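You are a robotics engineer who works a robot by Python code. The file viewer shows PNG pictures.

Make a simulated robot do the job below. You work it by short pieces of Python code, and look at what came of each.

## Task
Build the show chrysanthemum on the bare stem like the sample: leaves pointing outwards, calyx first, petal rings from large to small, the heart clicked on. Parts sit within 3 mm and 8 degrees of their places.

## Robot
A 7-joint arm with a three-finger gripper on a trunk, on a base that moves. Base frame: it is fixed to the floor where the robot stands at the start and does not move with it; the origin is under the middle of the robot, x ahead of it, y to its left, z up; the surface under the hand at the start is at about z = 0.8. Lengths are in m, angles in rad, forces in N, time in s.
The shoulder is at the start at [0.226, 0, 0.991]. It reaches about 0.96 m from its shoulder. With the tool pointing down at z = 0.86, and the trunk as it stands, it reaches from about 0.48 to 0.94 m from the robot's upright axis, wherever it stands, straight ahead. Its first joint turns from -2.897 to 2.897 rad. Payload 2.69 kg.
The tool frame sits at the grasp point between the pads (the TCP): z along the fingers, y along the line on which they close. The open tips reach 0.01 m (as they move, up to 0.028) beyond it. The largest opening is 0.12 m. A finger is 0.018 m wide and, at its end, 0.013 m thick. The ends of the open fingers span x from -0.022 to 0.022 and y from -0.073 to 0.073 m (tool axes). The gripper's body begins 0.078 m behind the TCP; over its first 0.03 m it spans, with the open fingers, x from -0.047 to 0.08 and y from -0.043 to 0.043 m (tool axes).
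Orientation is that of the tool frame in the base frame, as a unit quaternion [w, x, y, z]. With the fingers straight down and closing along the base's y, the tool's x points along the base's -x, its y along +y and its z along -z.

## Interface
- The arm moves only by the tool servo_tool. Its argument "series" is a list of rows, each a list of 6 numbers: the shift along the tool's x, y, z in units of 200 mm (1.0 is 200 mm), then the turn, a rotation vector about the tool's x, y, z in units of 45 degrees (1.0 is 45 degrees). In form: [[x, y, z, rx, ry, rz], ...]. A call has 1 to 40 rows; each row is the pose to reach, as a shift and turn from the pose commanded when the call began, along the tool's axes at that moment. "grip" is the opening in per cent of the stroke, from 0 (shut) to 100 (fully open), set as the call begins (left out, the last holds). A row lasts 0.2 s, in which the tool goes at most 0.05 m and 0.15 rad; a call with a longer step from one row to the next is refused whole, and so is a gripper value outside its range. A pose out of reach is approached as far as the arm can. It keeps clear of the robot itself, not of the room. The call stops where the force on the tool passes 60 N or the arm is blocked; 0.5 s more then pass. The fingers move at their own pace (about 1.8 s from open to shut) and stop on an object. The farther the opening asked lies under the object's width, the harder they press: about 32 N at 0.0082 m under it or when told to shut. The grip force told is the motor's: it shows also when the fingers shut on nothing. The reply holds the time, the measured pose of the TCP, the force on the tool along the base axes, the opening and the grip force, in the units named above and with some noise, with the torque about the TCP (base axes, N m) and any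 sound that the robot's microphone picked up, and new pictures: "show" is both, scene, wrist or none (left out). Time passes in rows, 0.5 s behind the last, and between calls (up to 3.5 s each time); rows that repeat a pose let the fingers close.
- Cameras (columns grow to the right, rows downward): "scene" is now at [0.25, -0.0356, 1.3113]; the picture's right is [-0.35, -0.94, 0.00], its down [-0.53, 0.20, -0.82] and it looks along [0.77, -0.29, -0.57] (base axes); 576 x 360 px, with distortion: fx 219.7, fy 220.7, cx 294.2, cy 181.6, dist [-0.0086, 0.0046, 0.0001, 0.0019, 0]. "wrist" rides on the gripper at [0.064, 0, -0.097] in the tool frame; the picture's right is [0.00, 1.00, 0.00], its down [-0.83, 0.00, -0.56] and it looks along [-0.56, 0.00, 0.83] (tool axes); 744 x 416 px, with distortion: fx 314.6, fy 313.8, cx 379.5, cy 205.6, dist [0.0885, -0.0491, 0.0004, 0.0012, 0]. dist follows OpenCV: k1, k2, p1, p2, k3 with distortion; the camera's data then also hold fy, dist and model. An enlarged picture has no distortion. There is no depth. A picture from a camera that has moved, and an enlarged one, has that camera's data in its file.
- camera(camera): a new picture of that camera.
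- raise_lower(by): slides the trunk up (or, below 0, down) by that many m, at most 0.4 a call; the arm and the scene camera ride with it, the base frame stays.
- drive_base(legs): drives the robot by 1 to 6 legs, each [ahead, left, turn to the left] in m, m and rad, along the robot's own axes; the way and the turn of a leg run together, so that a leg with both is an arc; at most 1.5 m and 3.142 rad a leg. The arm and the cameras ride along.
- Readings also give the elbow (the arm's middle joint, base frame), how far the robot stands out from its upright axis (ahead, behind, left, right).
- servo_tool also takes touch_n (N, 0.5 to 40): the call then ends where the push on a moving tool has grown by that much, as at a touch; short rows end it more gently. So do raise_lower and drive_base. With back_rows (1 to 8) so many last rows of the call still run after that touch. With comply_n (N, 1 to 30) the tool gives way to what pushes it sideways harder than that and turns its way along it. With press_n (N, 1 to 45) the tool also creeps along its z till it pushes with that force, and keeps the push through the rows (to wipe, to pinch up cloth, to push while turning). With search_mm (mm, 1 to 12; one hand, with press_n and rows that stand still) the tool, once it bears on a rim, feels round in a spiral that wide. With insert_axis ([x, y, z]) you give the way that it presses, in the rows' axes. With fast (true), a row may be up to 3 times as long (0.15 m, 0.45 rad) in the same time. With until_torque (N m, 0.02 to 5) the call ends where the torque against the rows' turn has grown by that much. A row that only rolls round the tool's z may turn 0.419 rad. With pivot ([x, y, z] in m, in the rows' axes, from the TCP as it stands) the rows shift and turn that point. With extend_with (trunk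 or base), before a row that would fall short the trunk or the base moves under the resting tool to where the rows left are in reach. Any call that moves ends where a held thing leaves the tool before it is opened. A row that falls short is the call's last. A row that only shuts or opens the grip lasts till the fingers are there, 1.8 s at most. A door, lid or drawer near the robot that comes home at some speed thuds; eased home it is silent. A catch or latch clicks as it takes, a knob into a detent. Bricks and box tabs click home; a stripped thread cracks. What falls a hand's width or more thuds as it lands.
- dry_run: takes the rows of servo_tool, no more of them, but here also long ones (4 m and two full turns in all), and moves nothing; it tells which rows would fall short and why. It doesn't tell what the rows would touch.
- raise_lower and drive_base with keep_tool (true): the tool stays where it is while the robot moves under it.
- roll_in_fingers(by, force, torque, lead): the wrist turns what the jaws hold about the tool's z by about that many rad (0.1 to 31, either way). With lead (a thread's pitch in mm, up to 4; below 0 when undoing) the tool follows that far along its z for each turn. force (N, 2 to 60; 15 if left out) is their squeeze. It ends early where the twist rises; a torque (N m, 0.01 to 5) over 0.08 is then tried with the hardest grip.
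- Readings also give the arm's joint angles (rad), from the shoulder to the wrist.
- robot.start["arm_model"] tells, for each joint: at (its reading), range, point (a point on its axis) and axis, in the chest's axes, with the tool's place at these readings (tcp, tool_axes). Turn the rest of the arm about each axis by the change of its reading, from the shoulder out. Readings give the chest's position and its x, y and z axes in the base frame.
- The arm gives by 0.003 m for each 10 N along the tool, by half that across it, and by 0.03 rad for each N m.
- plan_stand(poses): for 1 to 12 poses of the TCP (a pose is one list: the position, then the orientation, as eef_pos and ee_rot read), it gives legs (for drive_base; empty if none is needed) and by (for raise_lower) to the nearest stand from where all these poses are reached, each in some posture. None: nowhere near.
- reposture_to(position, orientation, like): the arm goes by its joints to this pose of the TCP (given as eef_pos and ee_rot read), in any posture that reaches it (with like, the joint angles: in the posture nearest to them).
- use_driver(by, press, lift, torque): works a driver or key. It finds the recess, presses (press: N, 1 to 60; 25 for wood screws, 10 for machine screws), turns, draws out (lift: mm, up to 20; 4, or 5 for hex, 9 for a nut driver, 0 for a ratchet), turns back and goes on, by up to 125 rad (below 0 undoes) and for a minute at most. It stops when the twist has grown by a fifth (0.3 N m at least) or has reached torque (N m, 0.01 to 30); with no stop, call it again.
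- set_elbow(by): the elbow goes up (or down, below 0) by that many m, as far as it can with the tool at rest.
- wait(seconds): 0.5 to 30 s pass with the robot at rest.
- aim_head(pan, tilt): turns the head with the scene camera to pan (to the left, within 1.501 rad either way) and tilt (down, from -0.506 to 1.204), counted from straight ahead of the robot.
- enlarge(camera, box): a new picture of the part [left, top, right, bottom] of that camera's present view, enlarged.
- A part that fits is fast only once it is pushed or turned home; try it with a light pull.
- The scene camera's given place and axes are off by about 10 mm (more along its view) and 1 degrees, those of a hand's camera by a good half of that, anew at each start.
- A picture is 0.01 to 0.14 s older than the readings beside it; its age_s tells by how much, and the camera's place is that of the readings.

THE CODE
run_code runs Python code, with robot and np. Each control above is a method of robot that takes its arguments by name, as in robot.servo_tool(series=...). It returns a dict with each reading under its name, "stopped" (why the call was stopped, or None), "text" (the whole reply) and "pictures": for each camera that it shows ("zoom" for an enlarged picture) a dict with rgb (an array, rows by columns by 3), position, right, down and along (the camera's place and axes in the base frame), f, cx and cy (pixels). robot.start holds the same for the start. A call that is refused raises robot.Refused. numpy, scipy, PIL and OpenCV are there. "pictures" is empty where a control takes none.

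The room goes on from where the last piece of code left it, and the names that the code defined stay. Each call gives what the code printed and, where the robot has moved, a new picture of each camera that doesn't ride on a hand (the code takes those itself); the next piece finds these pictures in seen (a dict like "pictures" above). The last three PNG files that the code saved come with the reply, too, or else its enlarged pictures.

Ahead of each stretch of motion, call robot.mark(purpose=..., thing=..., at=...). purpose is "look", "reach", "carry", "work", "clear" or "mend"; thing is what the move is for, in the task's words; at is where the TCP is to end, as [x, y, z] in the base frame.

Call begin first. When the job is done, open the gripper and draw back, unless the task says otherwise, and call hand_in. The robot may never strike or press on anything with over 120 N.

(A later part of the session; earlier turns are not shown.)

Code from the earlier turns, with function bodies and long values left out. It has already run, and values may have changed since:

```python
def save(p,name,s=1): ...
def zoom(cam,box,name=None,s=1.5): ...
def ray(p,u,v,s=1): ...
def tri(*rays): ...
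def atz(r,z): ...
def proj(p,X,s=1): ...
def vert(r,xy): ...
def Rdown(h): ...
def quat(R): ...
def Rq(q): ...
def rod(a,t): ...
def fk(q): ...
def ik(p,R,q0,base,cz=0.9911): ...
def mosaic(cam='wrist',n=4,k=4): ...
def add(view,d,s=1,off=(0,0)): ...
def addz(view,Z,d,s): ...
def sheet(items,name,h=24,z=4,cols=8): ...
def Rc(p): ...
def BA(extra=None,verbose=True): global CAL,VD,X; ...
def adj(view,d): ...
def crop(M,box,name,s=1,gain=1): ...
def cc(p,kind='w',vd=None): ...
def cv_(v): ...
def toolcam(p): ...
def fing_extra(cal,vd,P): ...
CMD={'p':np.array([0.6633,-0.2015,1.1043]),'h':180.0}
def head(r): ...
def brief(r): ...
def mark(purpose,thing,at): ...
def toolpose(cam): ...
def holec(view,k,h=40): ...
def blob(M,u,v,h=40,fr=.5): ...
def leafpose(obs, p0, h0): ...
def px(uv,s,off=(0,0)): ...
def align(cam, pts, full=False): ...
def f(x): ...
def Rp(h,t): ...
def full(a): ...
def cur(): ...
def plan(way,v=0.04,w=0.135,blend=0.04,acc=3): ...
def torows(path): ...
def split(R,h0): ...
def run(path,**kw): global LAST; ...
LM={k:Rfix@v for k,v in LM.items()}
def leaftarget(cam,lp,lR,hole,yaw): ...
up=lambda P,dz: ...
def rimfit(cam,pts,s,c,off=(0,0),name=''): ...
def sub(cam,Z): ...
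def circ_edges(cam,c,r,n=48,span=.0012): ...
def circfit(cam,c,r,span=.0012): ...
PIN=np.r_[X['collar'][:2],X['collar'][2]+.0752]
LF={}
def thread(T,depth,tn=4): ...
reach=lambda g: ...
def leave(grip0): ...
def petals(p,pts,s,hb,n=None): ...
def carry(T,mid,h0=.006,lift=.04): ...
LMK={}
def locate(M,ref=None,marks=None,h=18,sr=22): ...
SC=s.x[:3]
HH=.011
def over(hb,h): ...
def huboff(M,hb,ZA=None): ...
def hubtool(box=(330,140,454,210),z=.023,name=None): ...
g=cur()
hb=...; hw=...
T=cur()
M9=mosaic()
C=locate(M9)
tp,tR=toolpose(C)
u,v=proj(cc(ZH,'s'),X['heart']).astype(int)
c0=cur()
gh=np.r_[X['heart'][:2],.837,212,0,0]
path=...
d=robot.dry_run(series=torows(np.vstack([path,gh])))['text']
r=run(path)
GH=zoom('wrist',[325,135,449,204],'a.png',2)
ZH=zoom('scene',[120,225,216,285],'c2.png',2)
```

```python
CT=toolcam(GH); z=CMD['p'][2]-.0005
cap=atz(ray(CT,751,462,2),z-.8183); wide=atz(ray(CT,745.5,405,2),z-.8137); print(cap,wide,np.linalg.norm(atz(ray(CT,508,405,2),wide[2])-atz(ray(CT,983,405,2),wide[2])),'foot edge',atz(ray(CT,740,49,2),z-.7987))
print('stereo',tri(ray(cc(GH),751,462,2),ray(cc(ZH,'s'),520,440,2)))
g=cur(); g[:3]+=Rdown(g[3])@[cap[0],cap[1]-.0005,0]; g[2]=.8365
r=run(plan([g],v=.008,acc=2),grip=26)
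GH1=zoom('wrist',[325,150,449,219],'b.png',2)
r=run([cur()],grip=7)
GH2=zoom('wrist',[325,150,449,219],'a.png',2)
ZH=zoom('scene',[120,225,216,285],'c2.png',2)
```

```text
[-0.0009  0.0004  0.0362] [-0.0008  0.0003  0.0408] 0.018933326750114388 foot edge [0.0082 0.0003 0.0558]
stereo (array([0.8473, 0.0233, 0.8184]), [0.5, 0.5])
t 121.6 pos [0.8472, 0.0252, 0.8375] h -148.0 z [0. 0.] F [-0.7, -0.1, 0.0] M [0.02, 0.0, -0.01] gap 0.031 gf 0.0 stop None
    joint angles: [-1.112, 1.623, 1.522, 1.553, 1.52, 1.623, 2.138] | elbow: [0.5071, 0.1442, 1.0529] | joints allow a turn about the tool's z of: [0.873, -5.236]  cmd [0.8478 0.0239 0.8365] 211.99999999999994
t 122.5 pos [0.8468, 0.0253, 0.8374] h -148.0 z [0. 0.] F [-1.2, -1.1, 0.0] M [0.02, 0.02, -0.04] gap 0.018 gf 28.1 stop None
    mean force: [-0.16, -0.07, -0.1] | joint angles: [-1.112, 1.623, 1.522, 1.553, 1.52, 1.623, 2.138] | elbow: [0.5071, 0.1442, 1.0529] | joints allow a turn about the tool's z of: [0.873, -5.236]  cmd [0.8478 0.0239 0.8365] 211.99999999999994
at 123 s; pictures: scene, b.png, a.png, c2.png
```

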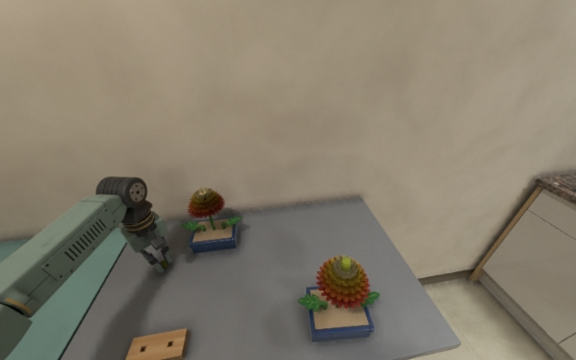

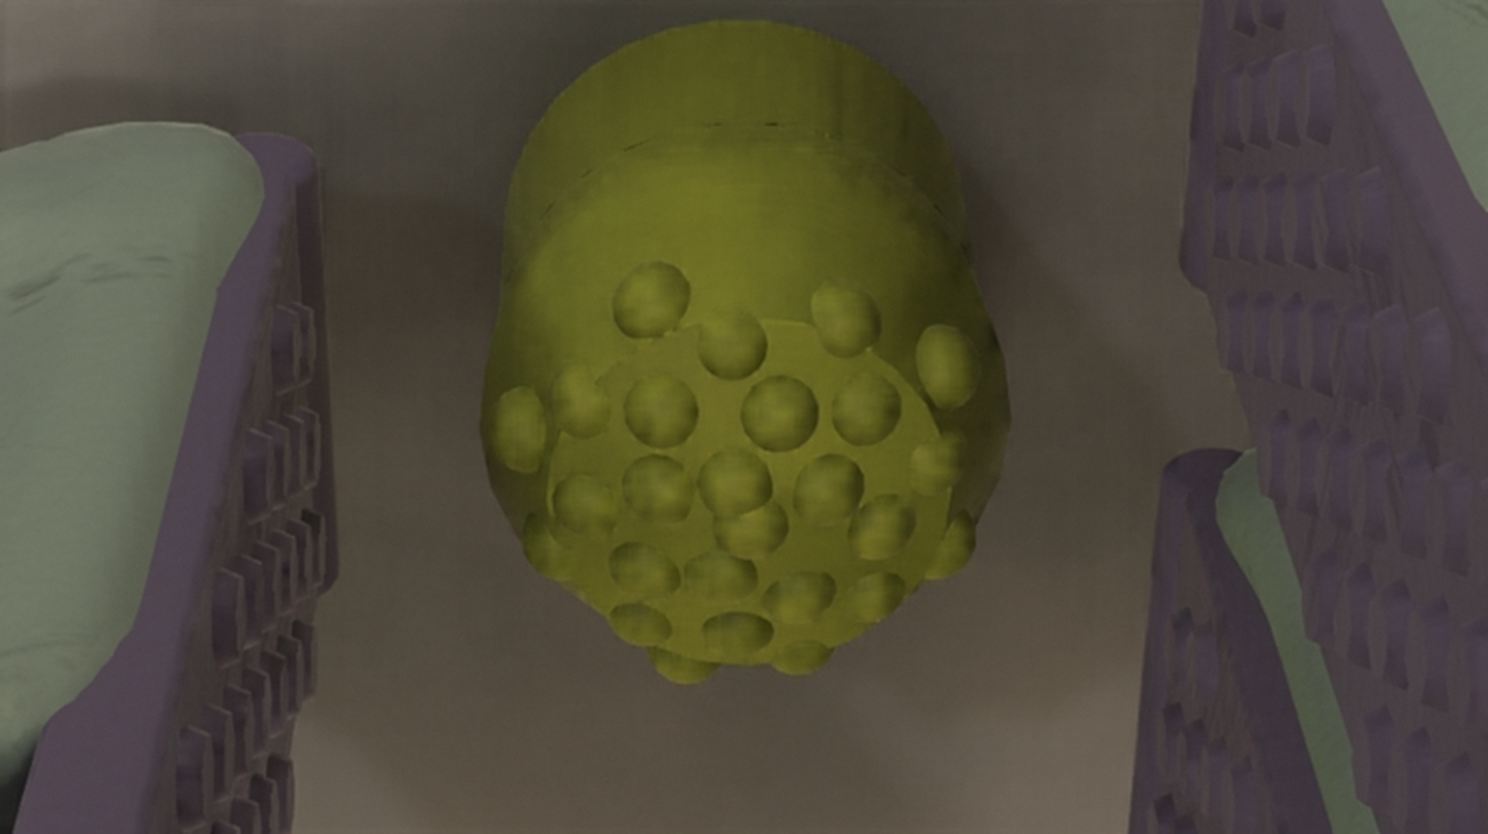

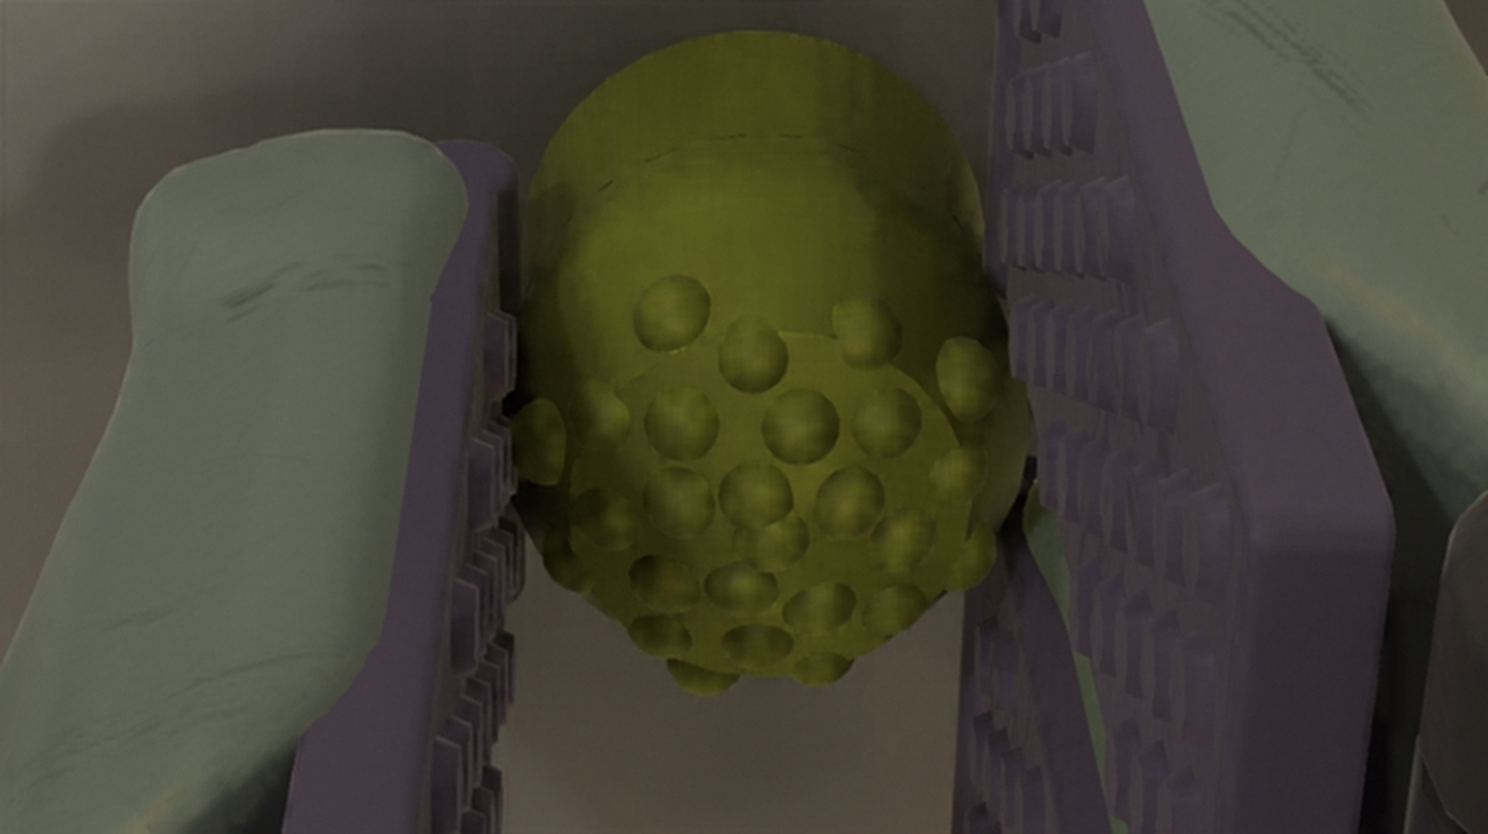

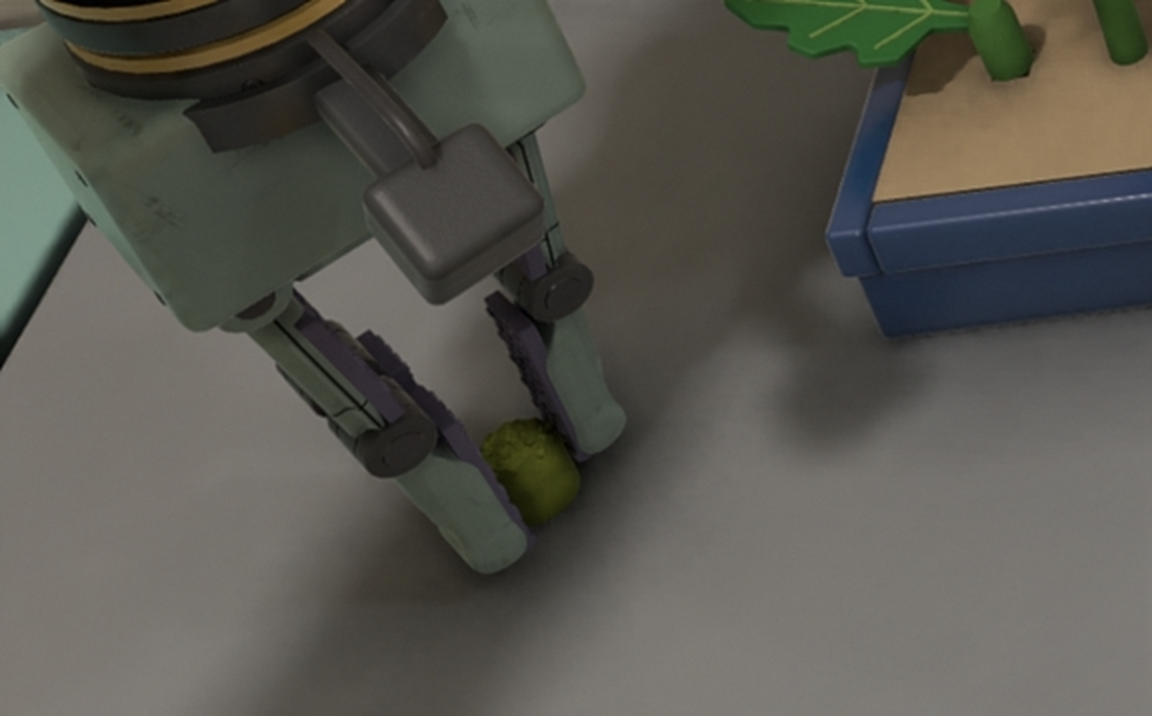

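```python
CT=toolcam(GH2); cap=atz(ray(CT,771,505,2),.018); print(cap,atz(ray(CT,760,30,2),.0376))
ft=np.r_[cap[:2],.0376]; hb=ft-[0,0,HH]
OFF=np.array([.0008,.0008,-.0005,0,0,0]); H=212.; T=over(hb,H)-OFF
mark('carry','heart',up(T,-.009))
r=carry(T,[(0.852,0.012,1.02,H),(0.872,-0.05,T[2]+.026,H)],h0=.008)
GH3=zoom('wrist',[325,150,449,219],'a.png',1)
M10=mosaic(); crop(M10,(1050,0,2050,1000),'m.png',1.3,1.3)
ZA=zoom('scene',[160,170,256,230]); crop(ZA,(180,40,330,190),'c1.png',7,1.5)
LMK.pop('heart',None); hw=huboff(M10,hb,ZA)
```

```text
[-0.      0.0006  0.018 ] [0.009  0.0006 0.0376]
15 every row is in reach lowest over pin tip [0.025 0.024 0.023 0.016 0.01  0.008]
t 125.8 pos [0.8969, -0.1289, 1.0465] h -148.0 z [0. 0.] F [-1.2, 0.1, 1.1] M [0.0, -0.02, 0.0] gap 0.018 gf 28.1 stop None
    joint angles: [-0.703, 1.927, 1.372, 1.21, 1.295, 1.874, 1.998] | elbow: [0.5952, 0.0292, 1.1636] | joints allow a turn about the tool's z of: [0.873, -5.061]  cmd [ 0.898  -0.1288  1.0447] 211.99999999999997
[('Rj2', 0.99), ('R1l', 0.99), ('R2l', 0.99), ('R2r', 0.99), ('sandFR', 0.97)]
align [ 0.0006  0.0002  0.0002 -0.      0.0007 -0.0015] [-0.1 -0.1  0.2  0.5  0.1 -0.3 -0.3  0.2  0.1 -0.3]
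hub underside - pin tip (mm) [-0.9 -0.1  8.4] tool z [-0.0018  0.0014] true-cmd [-0.1  0.6 -0.1]
scene: hub top expected at [483.0024 172.6799] pin axis [482.3159 170.6393] leaf j2 [861.8627 601.6791]
at 126 s; pictures: scene, a.png, m.png, c1.png
```

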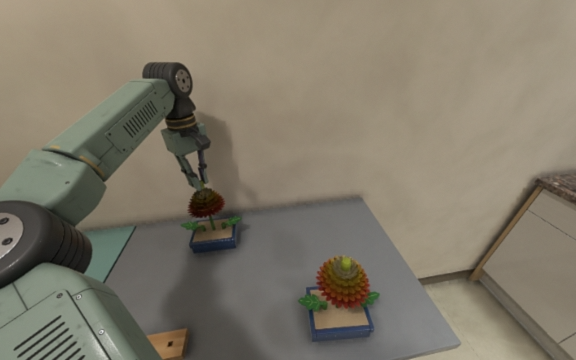

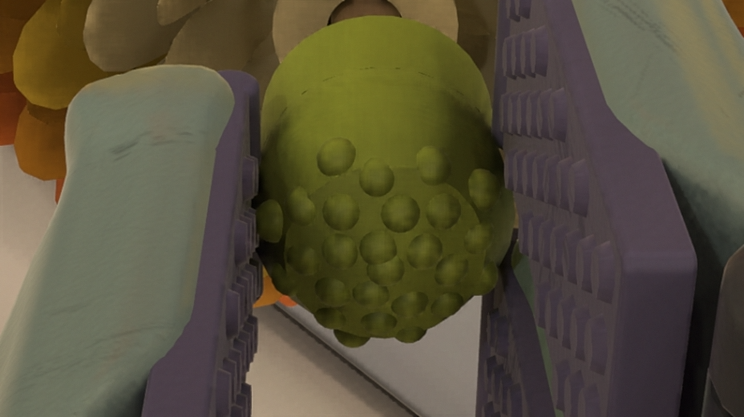

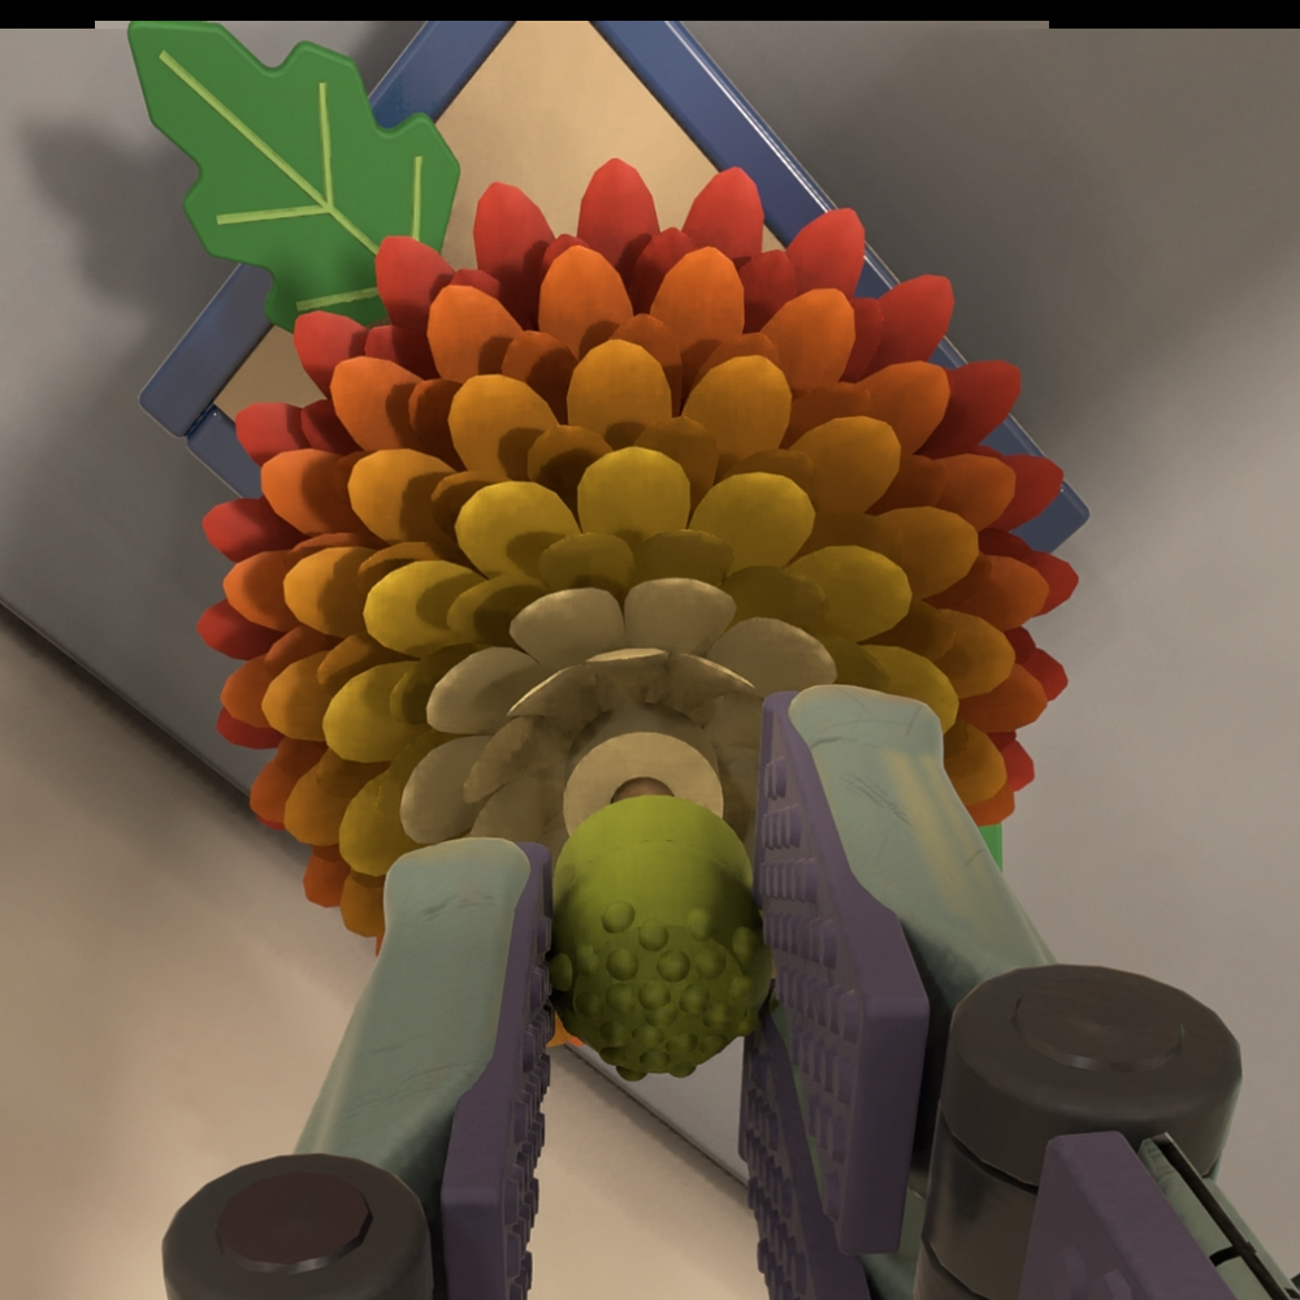

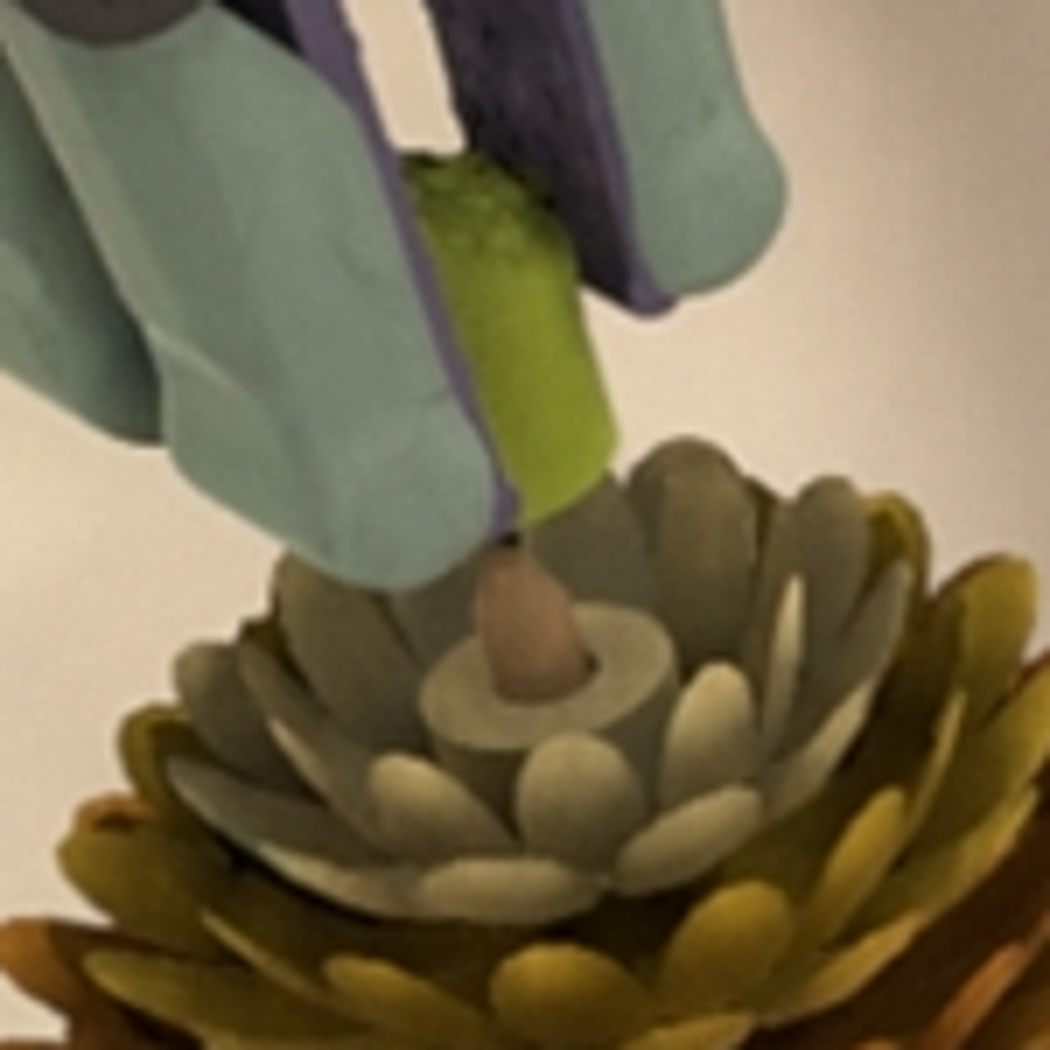

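```python
T=cur(); T[:3]-=hw-PIN; TH=T.copy()
r=run([up(T,z) for z in(.005,.002,-.001,-.003,-.005,-.0065,-.008,-.009,-.0095)],touch_n=8); print(r['text'])
def heartview():
    global M10,ZA
    zoom('wrist',[325,150,449,219],'a.png',1)
    M10=mosaic(); C=locate(M10); tp,tR=toolpose(C); print('heart foot',tp+tR@ft,'true-cmd',tp-CMD['p'])
    ZA=zoom('scene',[160,170,256,230]); crop(ZA,(180,40,330,190),'c1.png',7,1.5)
heartview()
```

```text
t 127.9 pos [0.8992, -0.1284, 1.0279] h -148.0 z [0. 0.] F [0.8, 1.1, 5.5] M [0.0, -0.04, 0.0] gap 0.018 gf 28.6 stop None
    joint angles: [-0.714, 1.904, 1.382, 1.239, 1.307, 1.85, 1.99] | elbow: [0.5966, 0.0328, 1.1586] | joints allow a turn about the tool's z of: [1.047, -5.061]  cmd [ 0.899  -0.1287  1.0268] 211.99999999999997
time_s: 127.9
eef_pos: [0.8992, -0.1284, 1.0279]
ee_rot: [0.0, -0.276, 0.961, 0.0]
contact_force: [0.8, 1.1, 5.5]
moment: [0.0, -0.04, 0.0]
finger_gap: 0.018
gripper_force: 28.6
joint angles: [-0.714, 1.904, 1.382, 1.239, 1.307, 1.85, 1.99]
elbow: [0.5966, 0.0328, 1.1586]
joints allow a turn about the tool's z of: [1.047, -5.061]
trunk travel left (down, up): [-0.61, 0.004]
robot x, y, heading: [0.0925, -0.1625, 0.001]
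stands out: [0.858, 0.306, 0.306, 0.306]
chest position: [0.2172, -0.1602, 1.0327]
chest axes: [[1.0, 0.0013, 0.0003], [-0.0013, 1.0, 0.0], [-0.0003, 0.0, 1.0]]
head pan, tilt: [-0.363, 0.609]
[('Rj2', 0.98), ('R1l', 0.98), ('R2l', 0.98), ('R2r', 0.99), ('sandFR', 0.91)]
align [ 0.0008  0.0008  0.0007  0.0004 -0.0001 -0.0005] [ 0.  -0.   0.   0.3  0.  -0.4 -0.1  0.3  0.  -0.2]
heart foot [ 0.8988 -0.1275  0.9914] true-cmd [0.0002 0.0006 0.0022]
at 128 s; pictures: scene, a.png, c1.png
```

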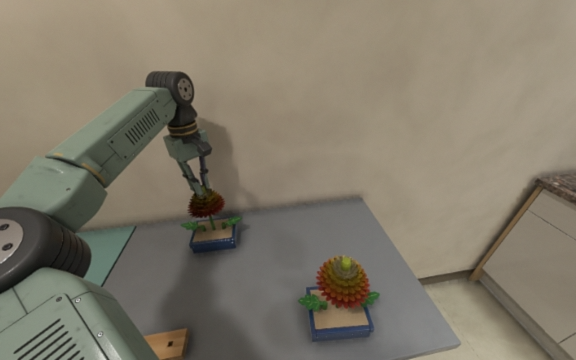

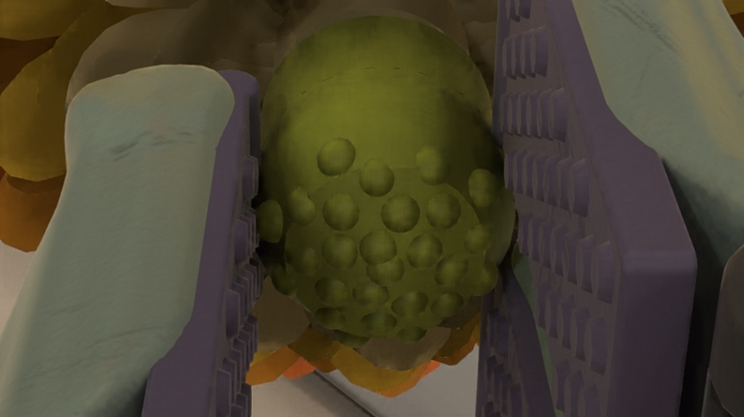

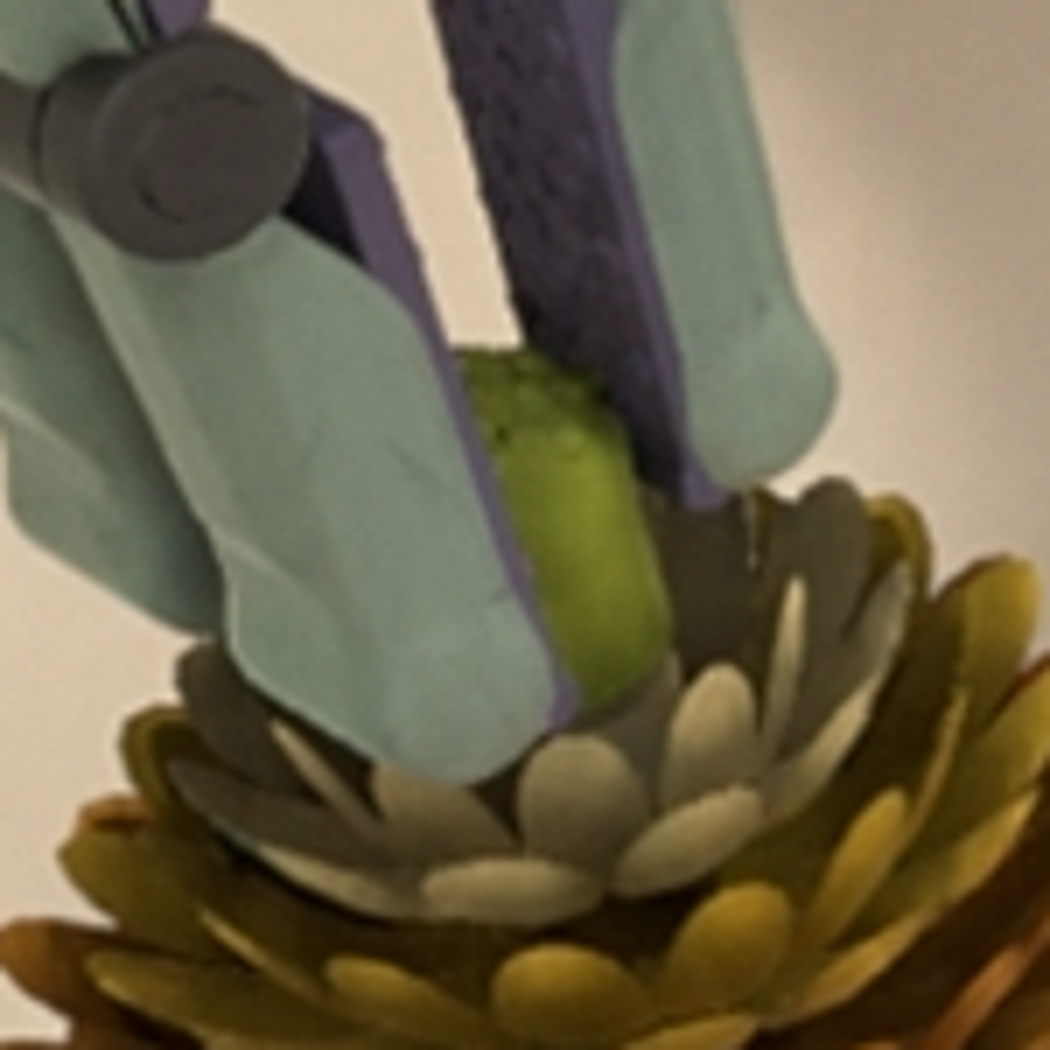

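```python
mark('work','heart',up(TH,-.0095))
r=run([up(TH,z) for z in(-.0105,-.0115,-.0125,-.0135)],touch_n=20); print(r['text'])
heartview()
```

```text
t 129.0 pos [0.8979, -0.1286, 1.0281] h -148.0 z [ 0.002 -0.001] F [-2.5, 1.2, 7.8] M [0.01, 0.05, 0.01] gap 0.018 gf 28.5 stop None
    joint angles: [-0.716, 1.902, 1.382, 1.241, 1.307, 1.848, 1.988] | elbow: [0.5968, 0.0337, 1.1572] | joints allow a turn about the tool's z of: [1.047, -5.061] | heard: snap  cmd [ 0.899  -0.1287  1.0228] 211.99999999999997
time_s: 129.0
eef_pos: [0.8979, -0.1286, 1.0281]
ee_rot: [0.001, -0.276, 0.961, -0.001]
contact_force: [-2.5, 1.2, 7.8]
moment: [0.01, 0.05, 0.01]
finger_gap: 0.018
gripper_force: 28.5
joint angles: [-0.716, 1.902, 1.382, 1.241, 1.307, 1.848, 1.988]
elbow: [0.5968, 0.0337, 1.1572]
joints allow a turn about the tool's z of: [1.047, -5.061]
trunk travel left (down, up): [-0.61, 0.004]
robot x, y, heading: [0.0925, -0.1625, 0.001]
stands out: [0.858, 0.306, 0.306, 0.306]
chest position: [0.2177, -0.1615, 1.032]
chest axes: [[1.0, 0.0013, 0.0008], [-0.0013, 1.0, 0.0001], [-0.0008, -0.0001, 1.0]]
head pan, tilt: [-0.363, 0.609]
heard: snap
[('Rj2', 0.99), ('R1l', 0.98), ('R2l', 0.98), ('R2r', 1.0), ('sandFR', 0.91)]
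align [-0.0004  0.0006  0.0009 -0.0002  0.0002 -0.0015] [ 0.2  0.2  0.   0.2  0.  -0.3 -0.1  0.  -0.1 -0.1]
heart foot [ 0.8985 -0.1275  0.9901] true-cmd [-0.0001  0.0006  0.0049]
at 129 s; pictures: scene, a.png, c1.png
```

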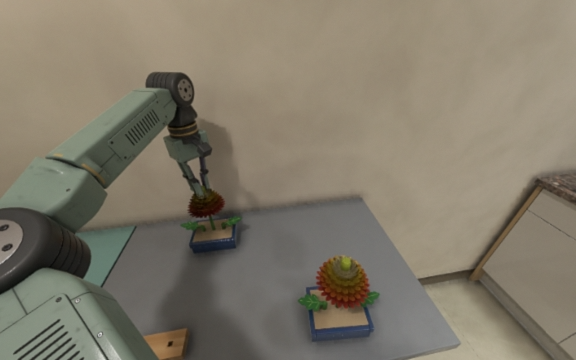

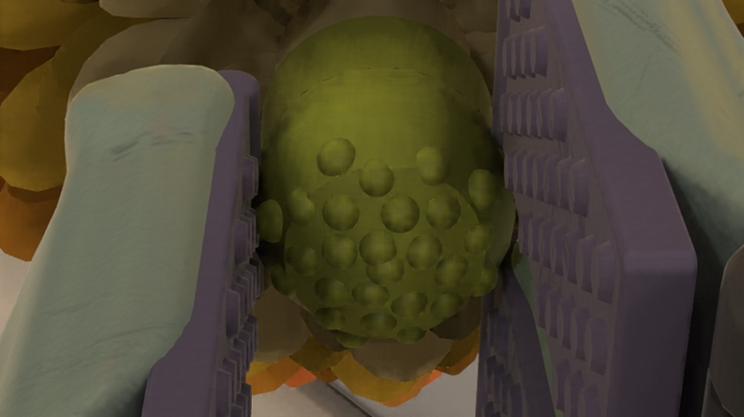

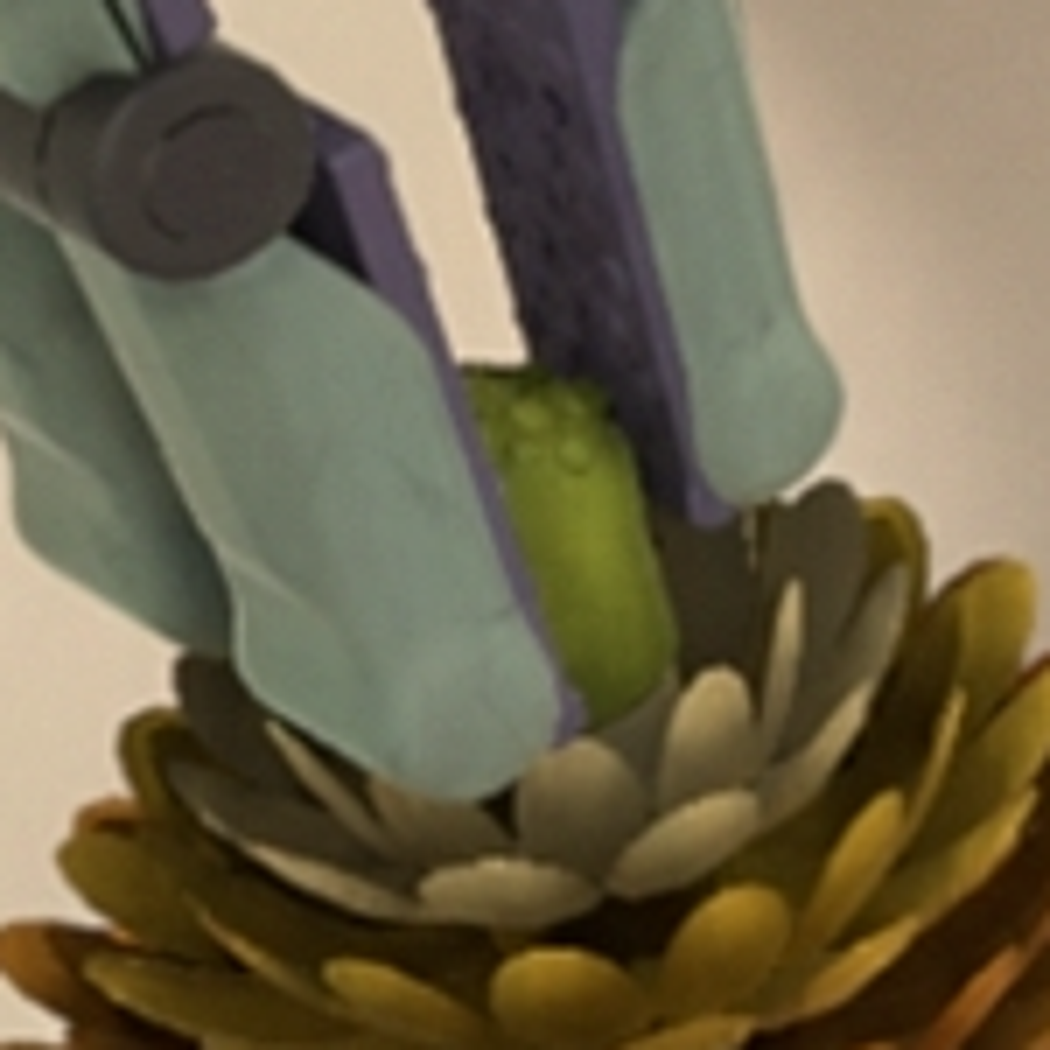

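```python
mark('work','heart',up(TH,-.0085))
r=run([up(TH,z) for z in(-.011,-.009,-.008,-.0072,-.0072,-.0072)])
heartview()
```

```text
t 130.3 pos [0.898, -0.1286, 1.0281] h -148.0 z [0. 0.] F [-1.5, -1.4, -4.9] M [-0.02, 0.0, 0.02] gap 0.018 gf 28.2 stop None
    mean force: [-1.16, -0.89, -5.0] | joint angles: [-0.716, 1.904, 1.382, 1.243, 1.306, 1.85, 1.988] | elbow: [0.5968, 0.0337, 1.1572] | joints allow a turn about the tool's z of: [1.047, -5.061]  cmd [ 0.899  -0.1287  1.0291] 211.99999999999997
[('Rj2', 0.99), ('R1l', 0.98), ('R2l', 0.99), ('R2r', 0.99), ('sandFR', 0.92)]
align [ 0.0005  0.0001  0.0009  0.0002  0.0005 -0.0007] [ 0.2  0.1  0.   0.3  0.1 -0.3 -0.4  0.1  0.1 -0.2]
heart foot [ 0.8985 -0.1276  0.99  ] true-cmd [-0.      0.0006 -0.0015]
at 130 s; pictures: scene, a.png, c1.png
```

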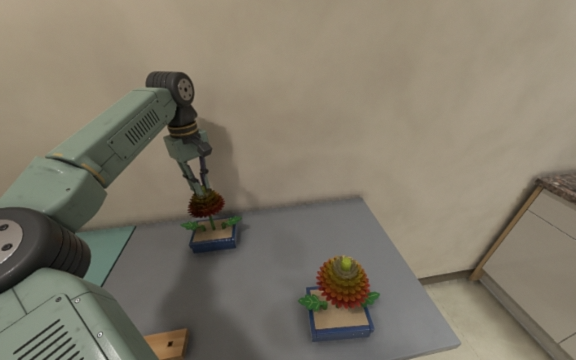

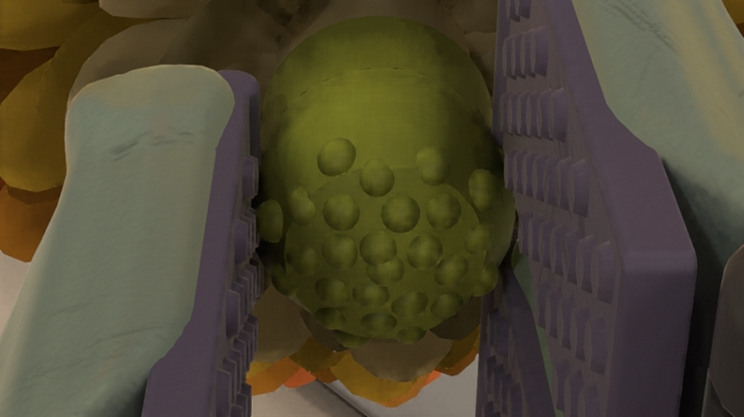

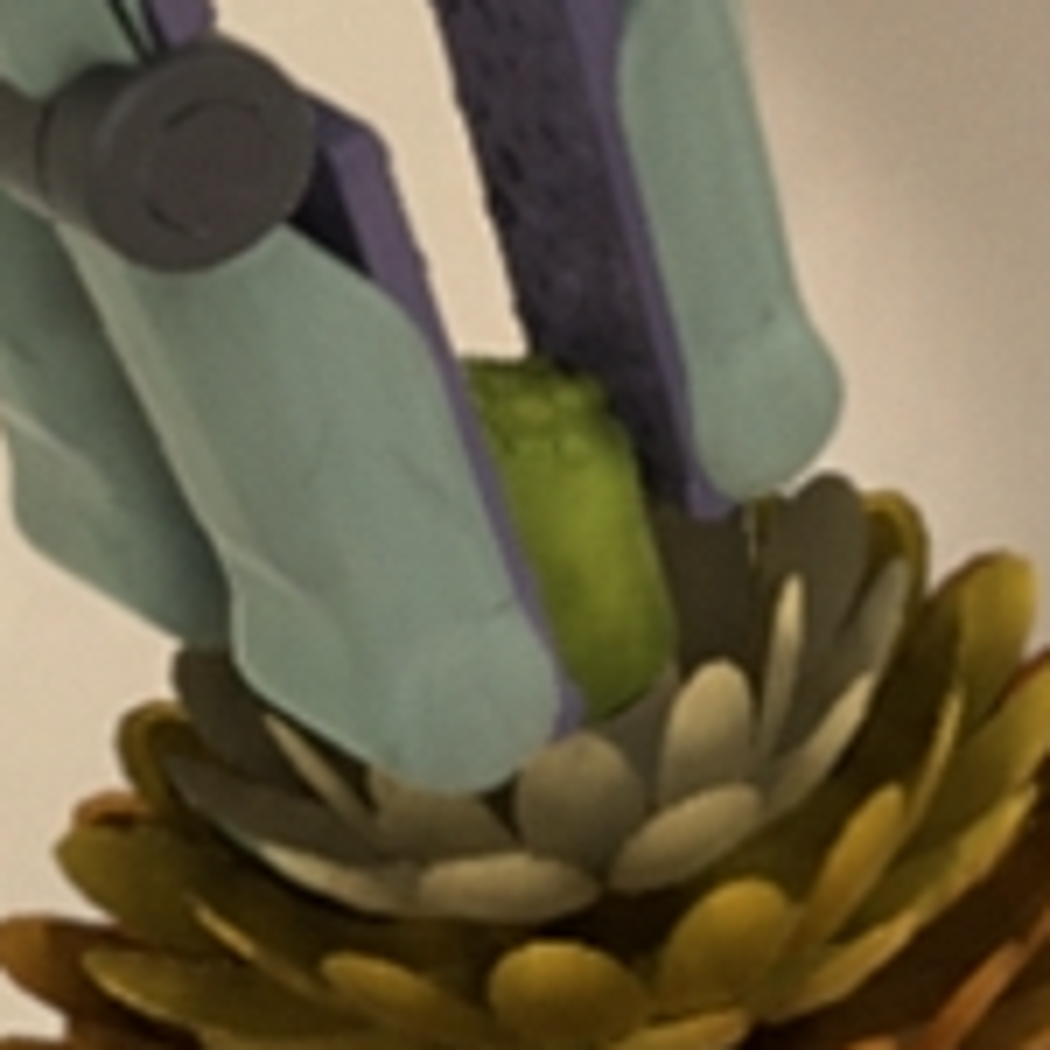

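```python
end=(0.74,-0.04,1.085,175)
mark('clear','heart',end)
r=run([up(TH,-.0083)],grip=28); c0=cur()
path=plan([up(c0,.035),end],v=[.012,.02,.04],blend=.03)
d=robot.dry_run(series=torows(path))['text']; print(d); assert d.startswith('every')
r=run(path,grip=100)
MF=mosaic(); save(MF,'m.png',.5)
ZA=zoom('scene',[150,175,278,255],'c1.png',3)
ZS=zoom('scene',[270,245,430,345],'c2.png',2)
```

```text
t 131.1 pos [0.8993, -0.1294, 1.0298] h -148.0 z [0. 0.] F [0.5, 0.3, 0.1] M [0.0, 0.02, 0.01] gap 0.0339 gf 0.1 stop None
    joint angles: [-0.714, 1.904, 1.382, 1.239, 1.306, 1.852, 1.988] | elbow: [0.595, 0.0346, 1.1588] | joints allow a turn about the tool's z of: [1.047, -5.061]  cmd [ 0.899  -0.1287  1.028 ] 211.99999999999997
every row is in reach
t 133.8 pos [0.7404, -0.04, 1.0859] h 175.1 z [0. 0.] F [0.2, 1.0, -0.4] M [0.04, -0.02, 0.0] gap 0.12 gf 0.1 stop None
    joint angles: [-1.208, 1.925, 1.1, 1.705, 1.124, 1.957, 2.559] | elbow: [0.4654, 0.1389, 1.1725] | joints allow a turn about the tool's z of: [0.349, -0.873]  cmd [ 0.74  -0.04   1.085] 174.9999999999995
at 134 s; pictures: scene, m.png, c1.png, c2.png
```

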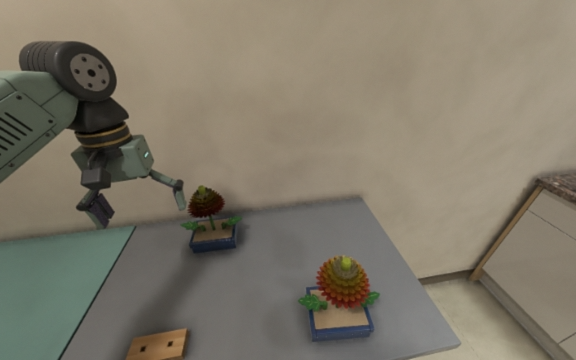

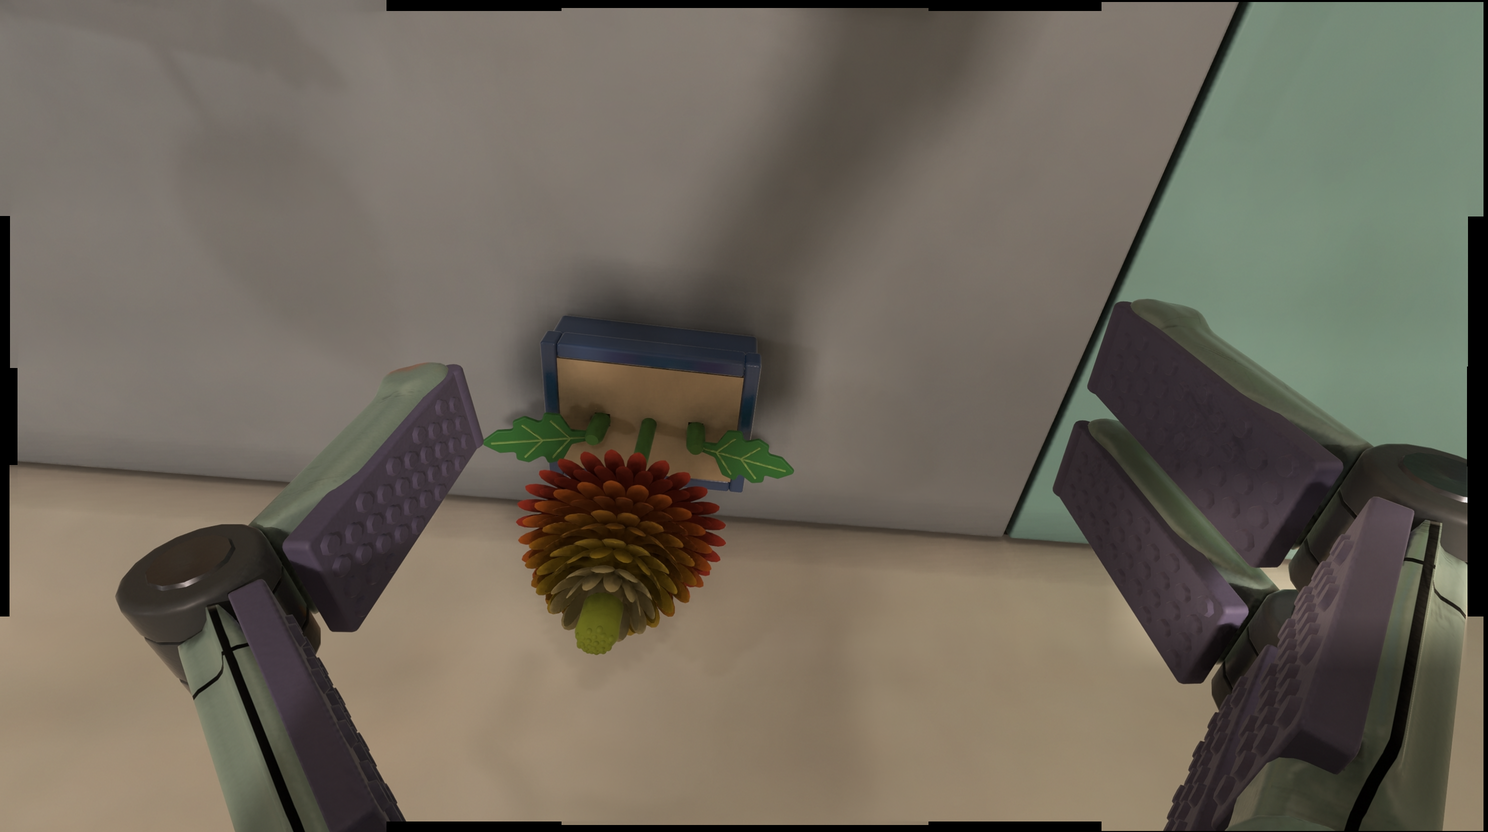

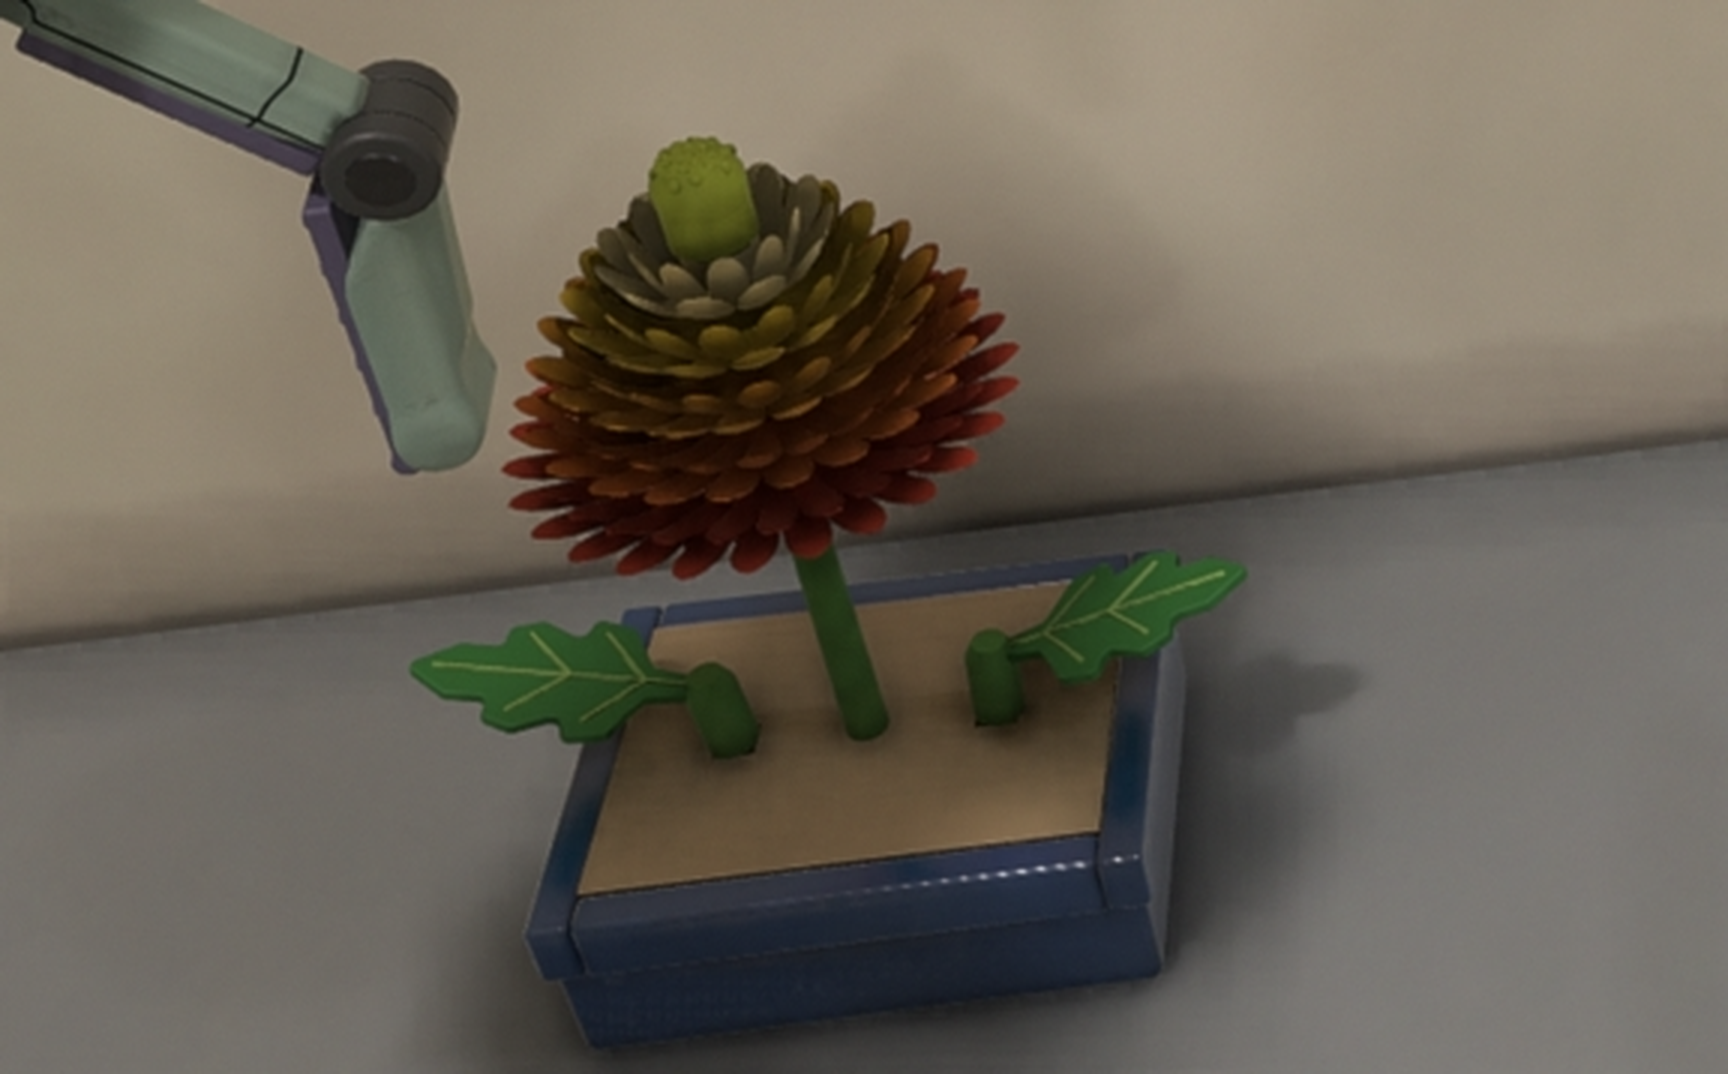

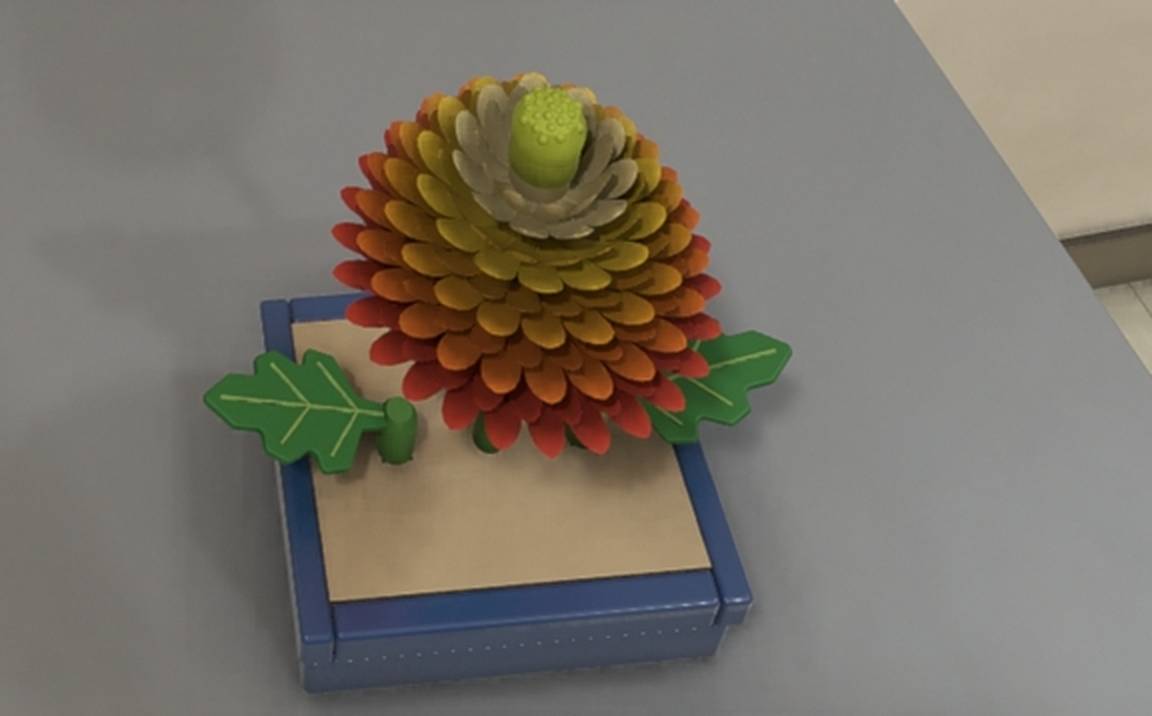

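```python
CA=align(cc(ZA,'s'),[(X['sandNL'],px((579,894),3)),(X['sandNR'],px((1098,830),3)),(LF['R'][0]+LF['R'][1]@LM['j2'],px((1110,610),3)),(LF['L'][0]+LF['L'][1]@LM['j2'],px((568,673),3))])
print('heart top',vert(ray(CA,691,158,3),PIN[:2]),'sample 1.0100')
print(rimfit(CA,[(501,469),(509,504),(532,535),(571,559),(622,573),(683,579),(745,572),(811,558),(880,528),(934,495),(977,457),(1004,419),(1018,381),(1018,346),(1003,314)],3,PIN,name='red'),'sample 0.9430')
print('sample heart now',vert(ray(cc(ZS,'s'),553,111,2),SC[:2]))
```

```text
align [ 0.0001  0.0002  0.      0.0004 -0.     -0.0002] [-0.5  0.1  0.3  0.2 -0.5 -0.2  0.7 -0.1]
heart top [ 0.8985 -0.1275  1.0095] sample 1.0100
red rim z rel hub top -55.6, dia 107.1 rms 0.34
[0.943  0.0536] sample 0.9430
sample heart now [ 0.5501 -0.374   1.0093]
at 134 s; pictures: none, as the robot has not moved
```

Request:
hand_in()

```text
Handed in.
```

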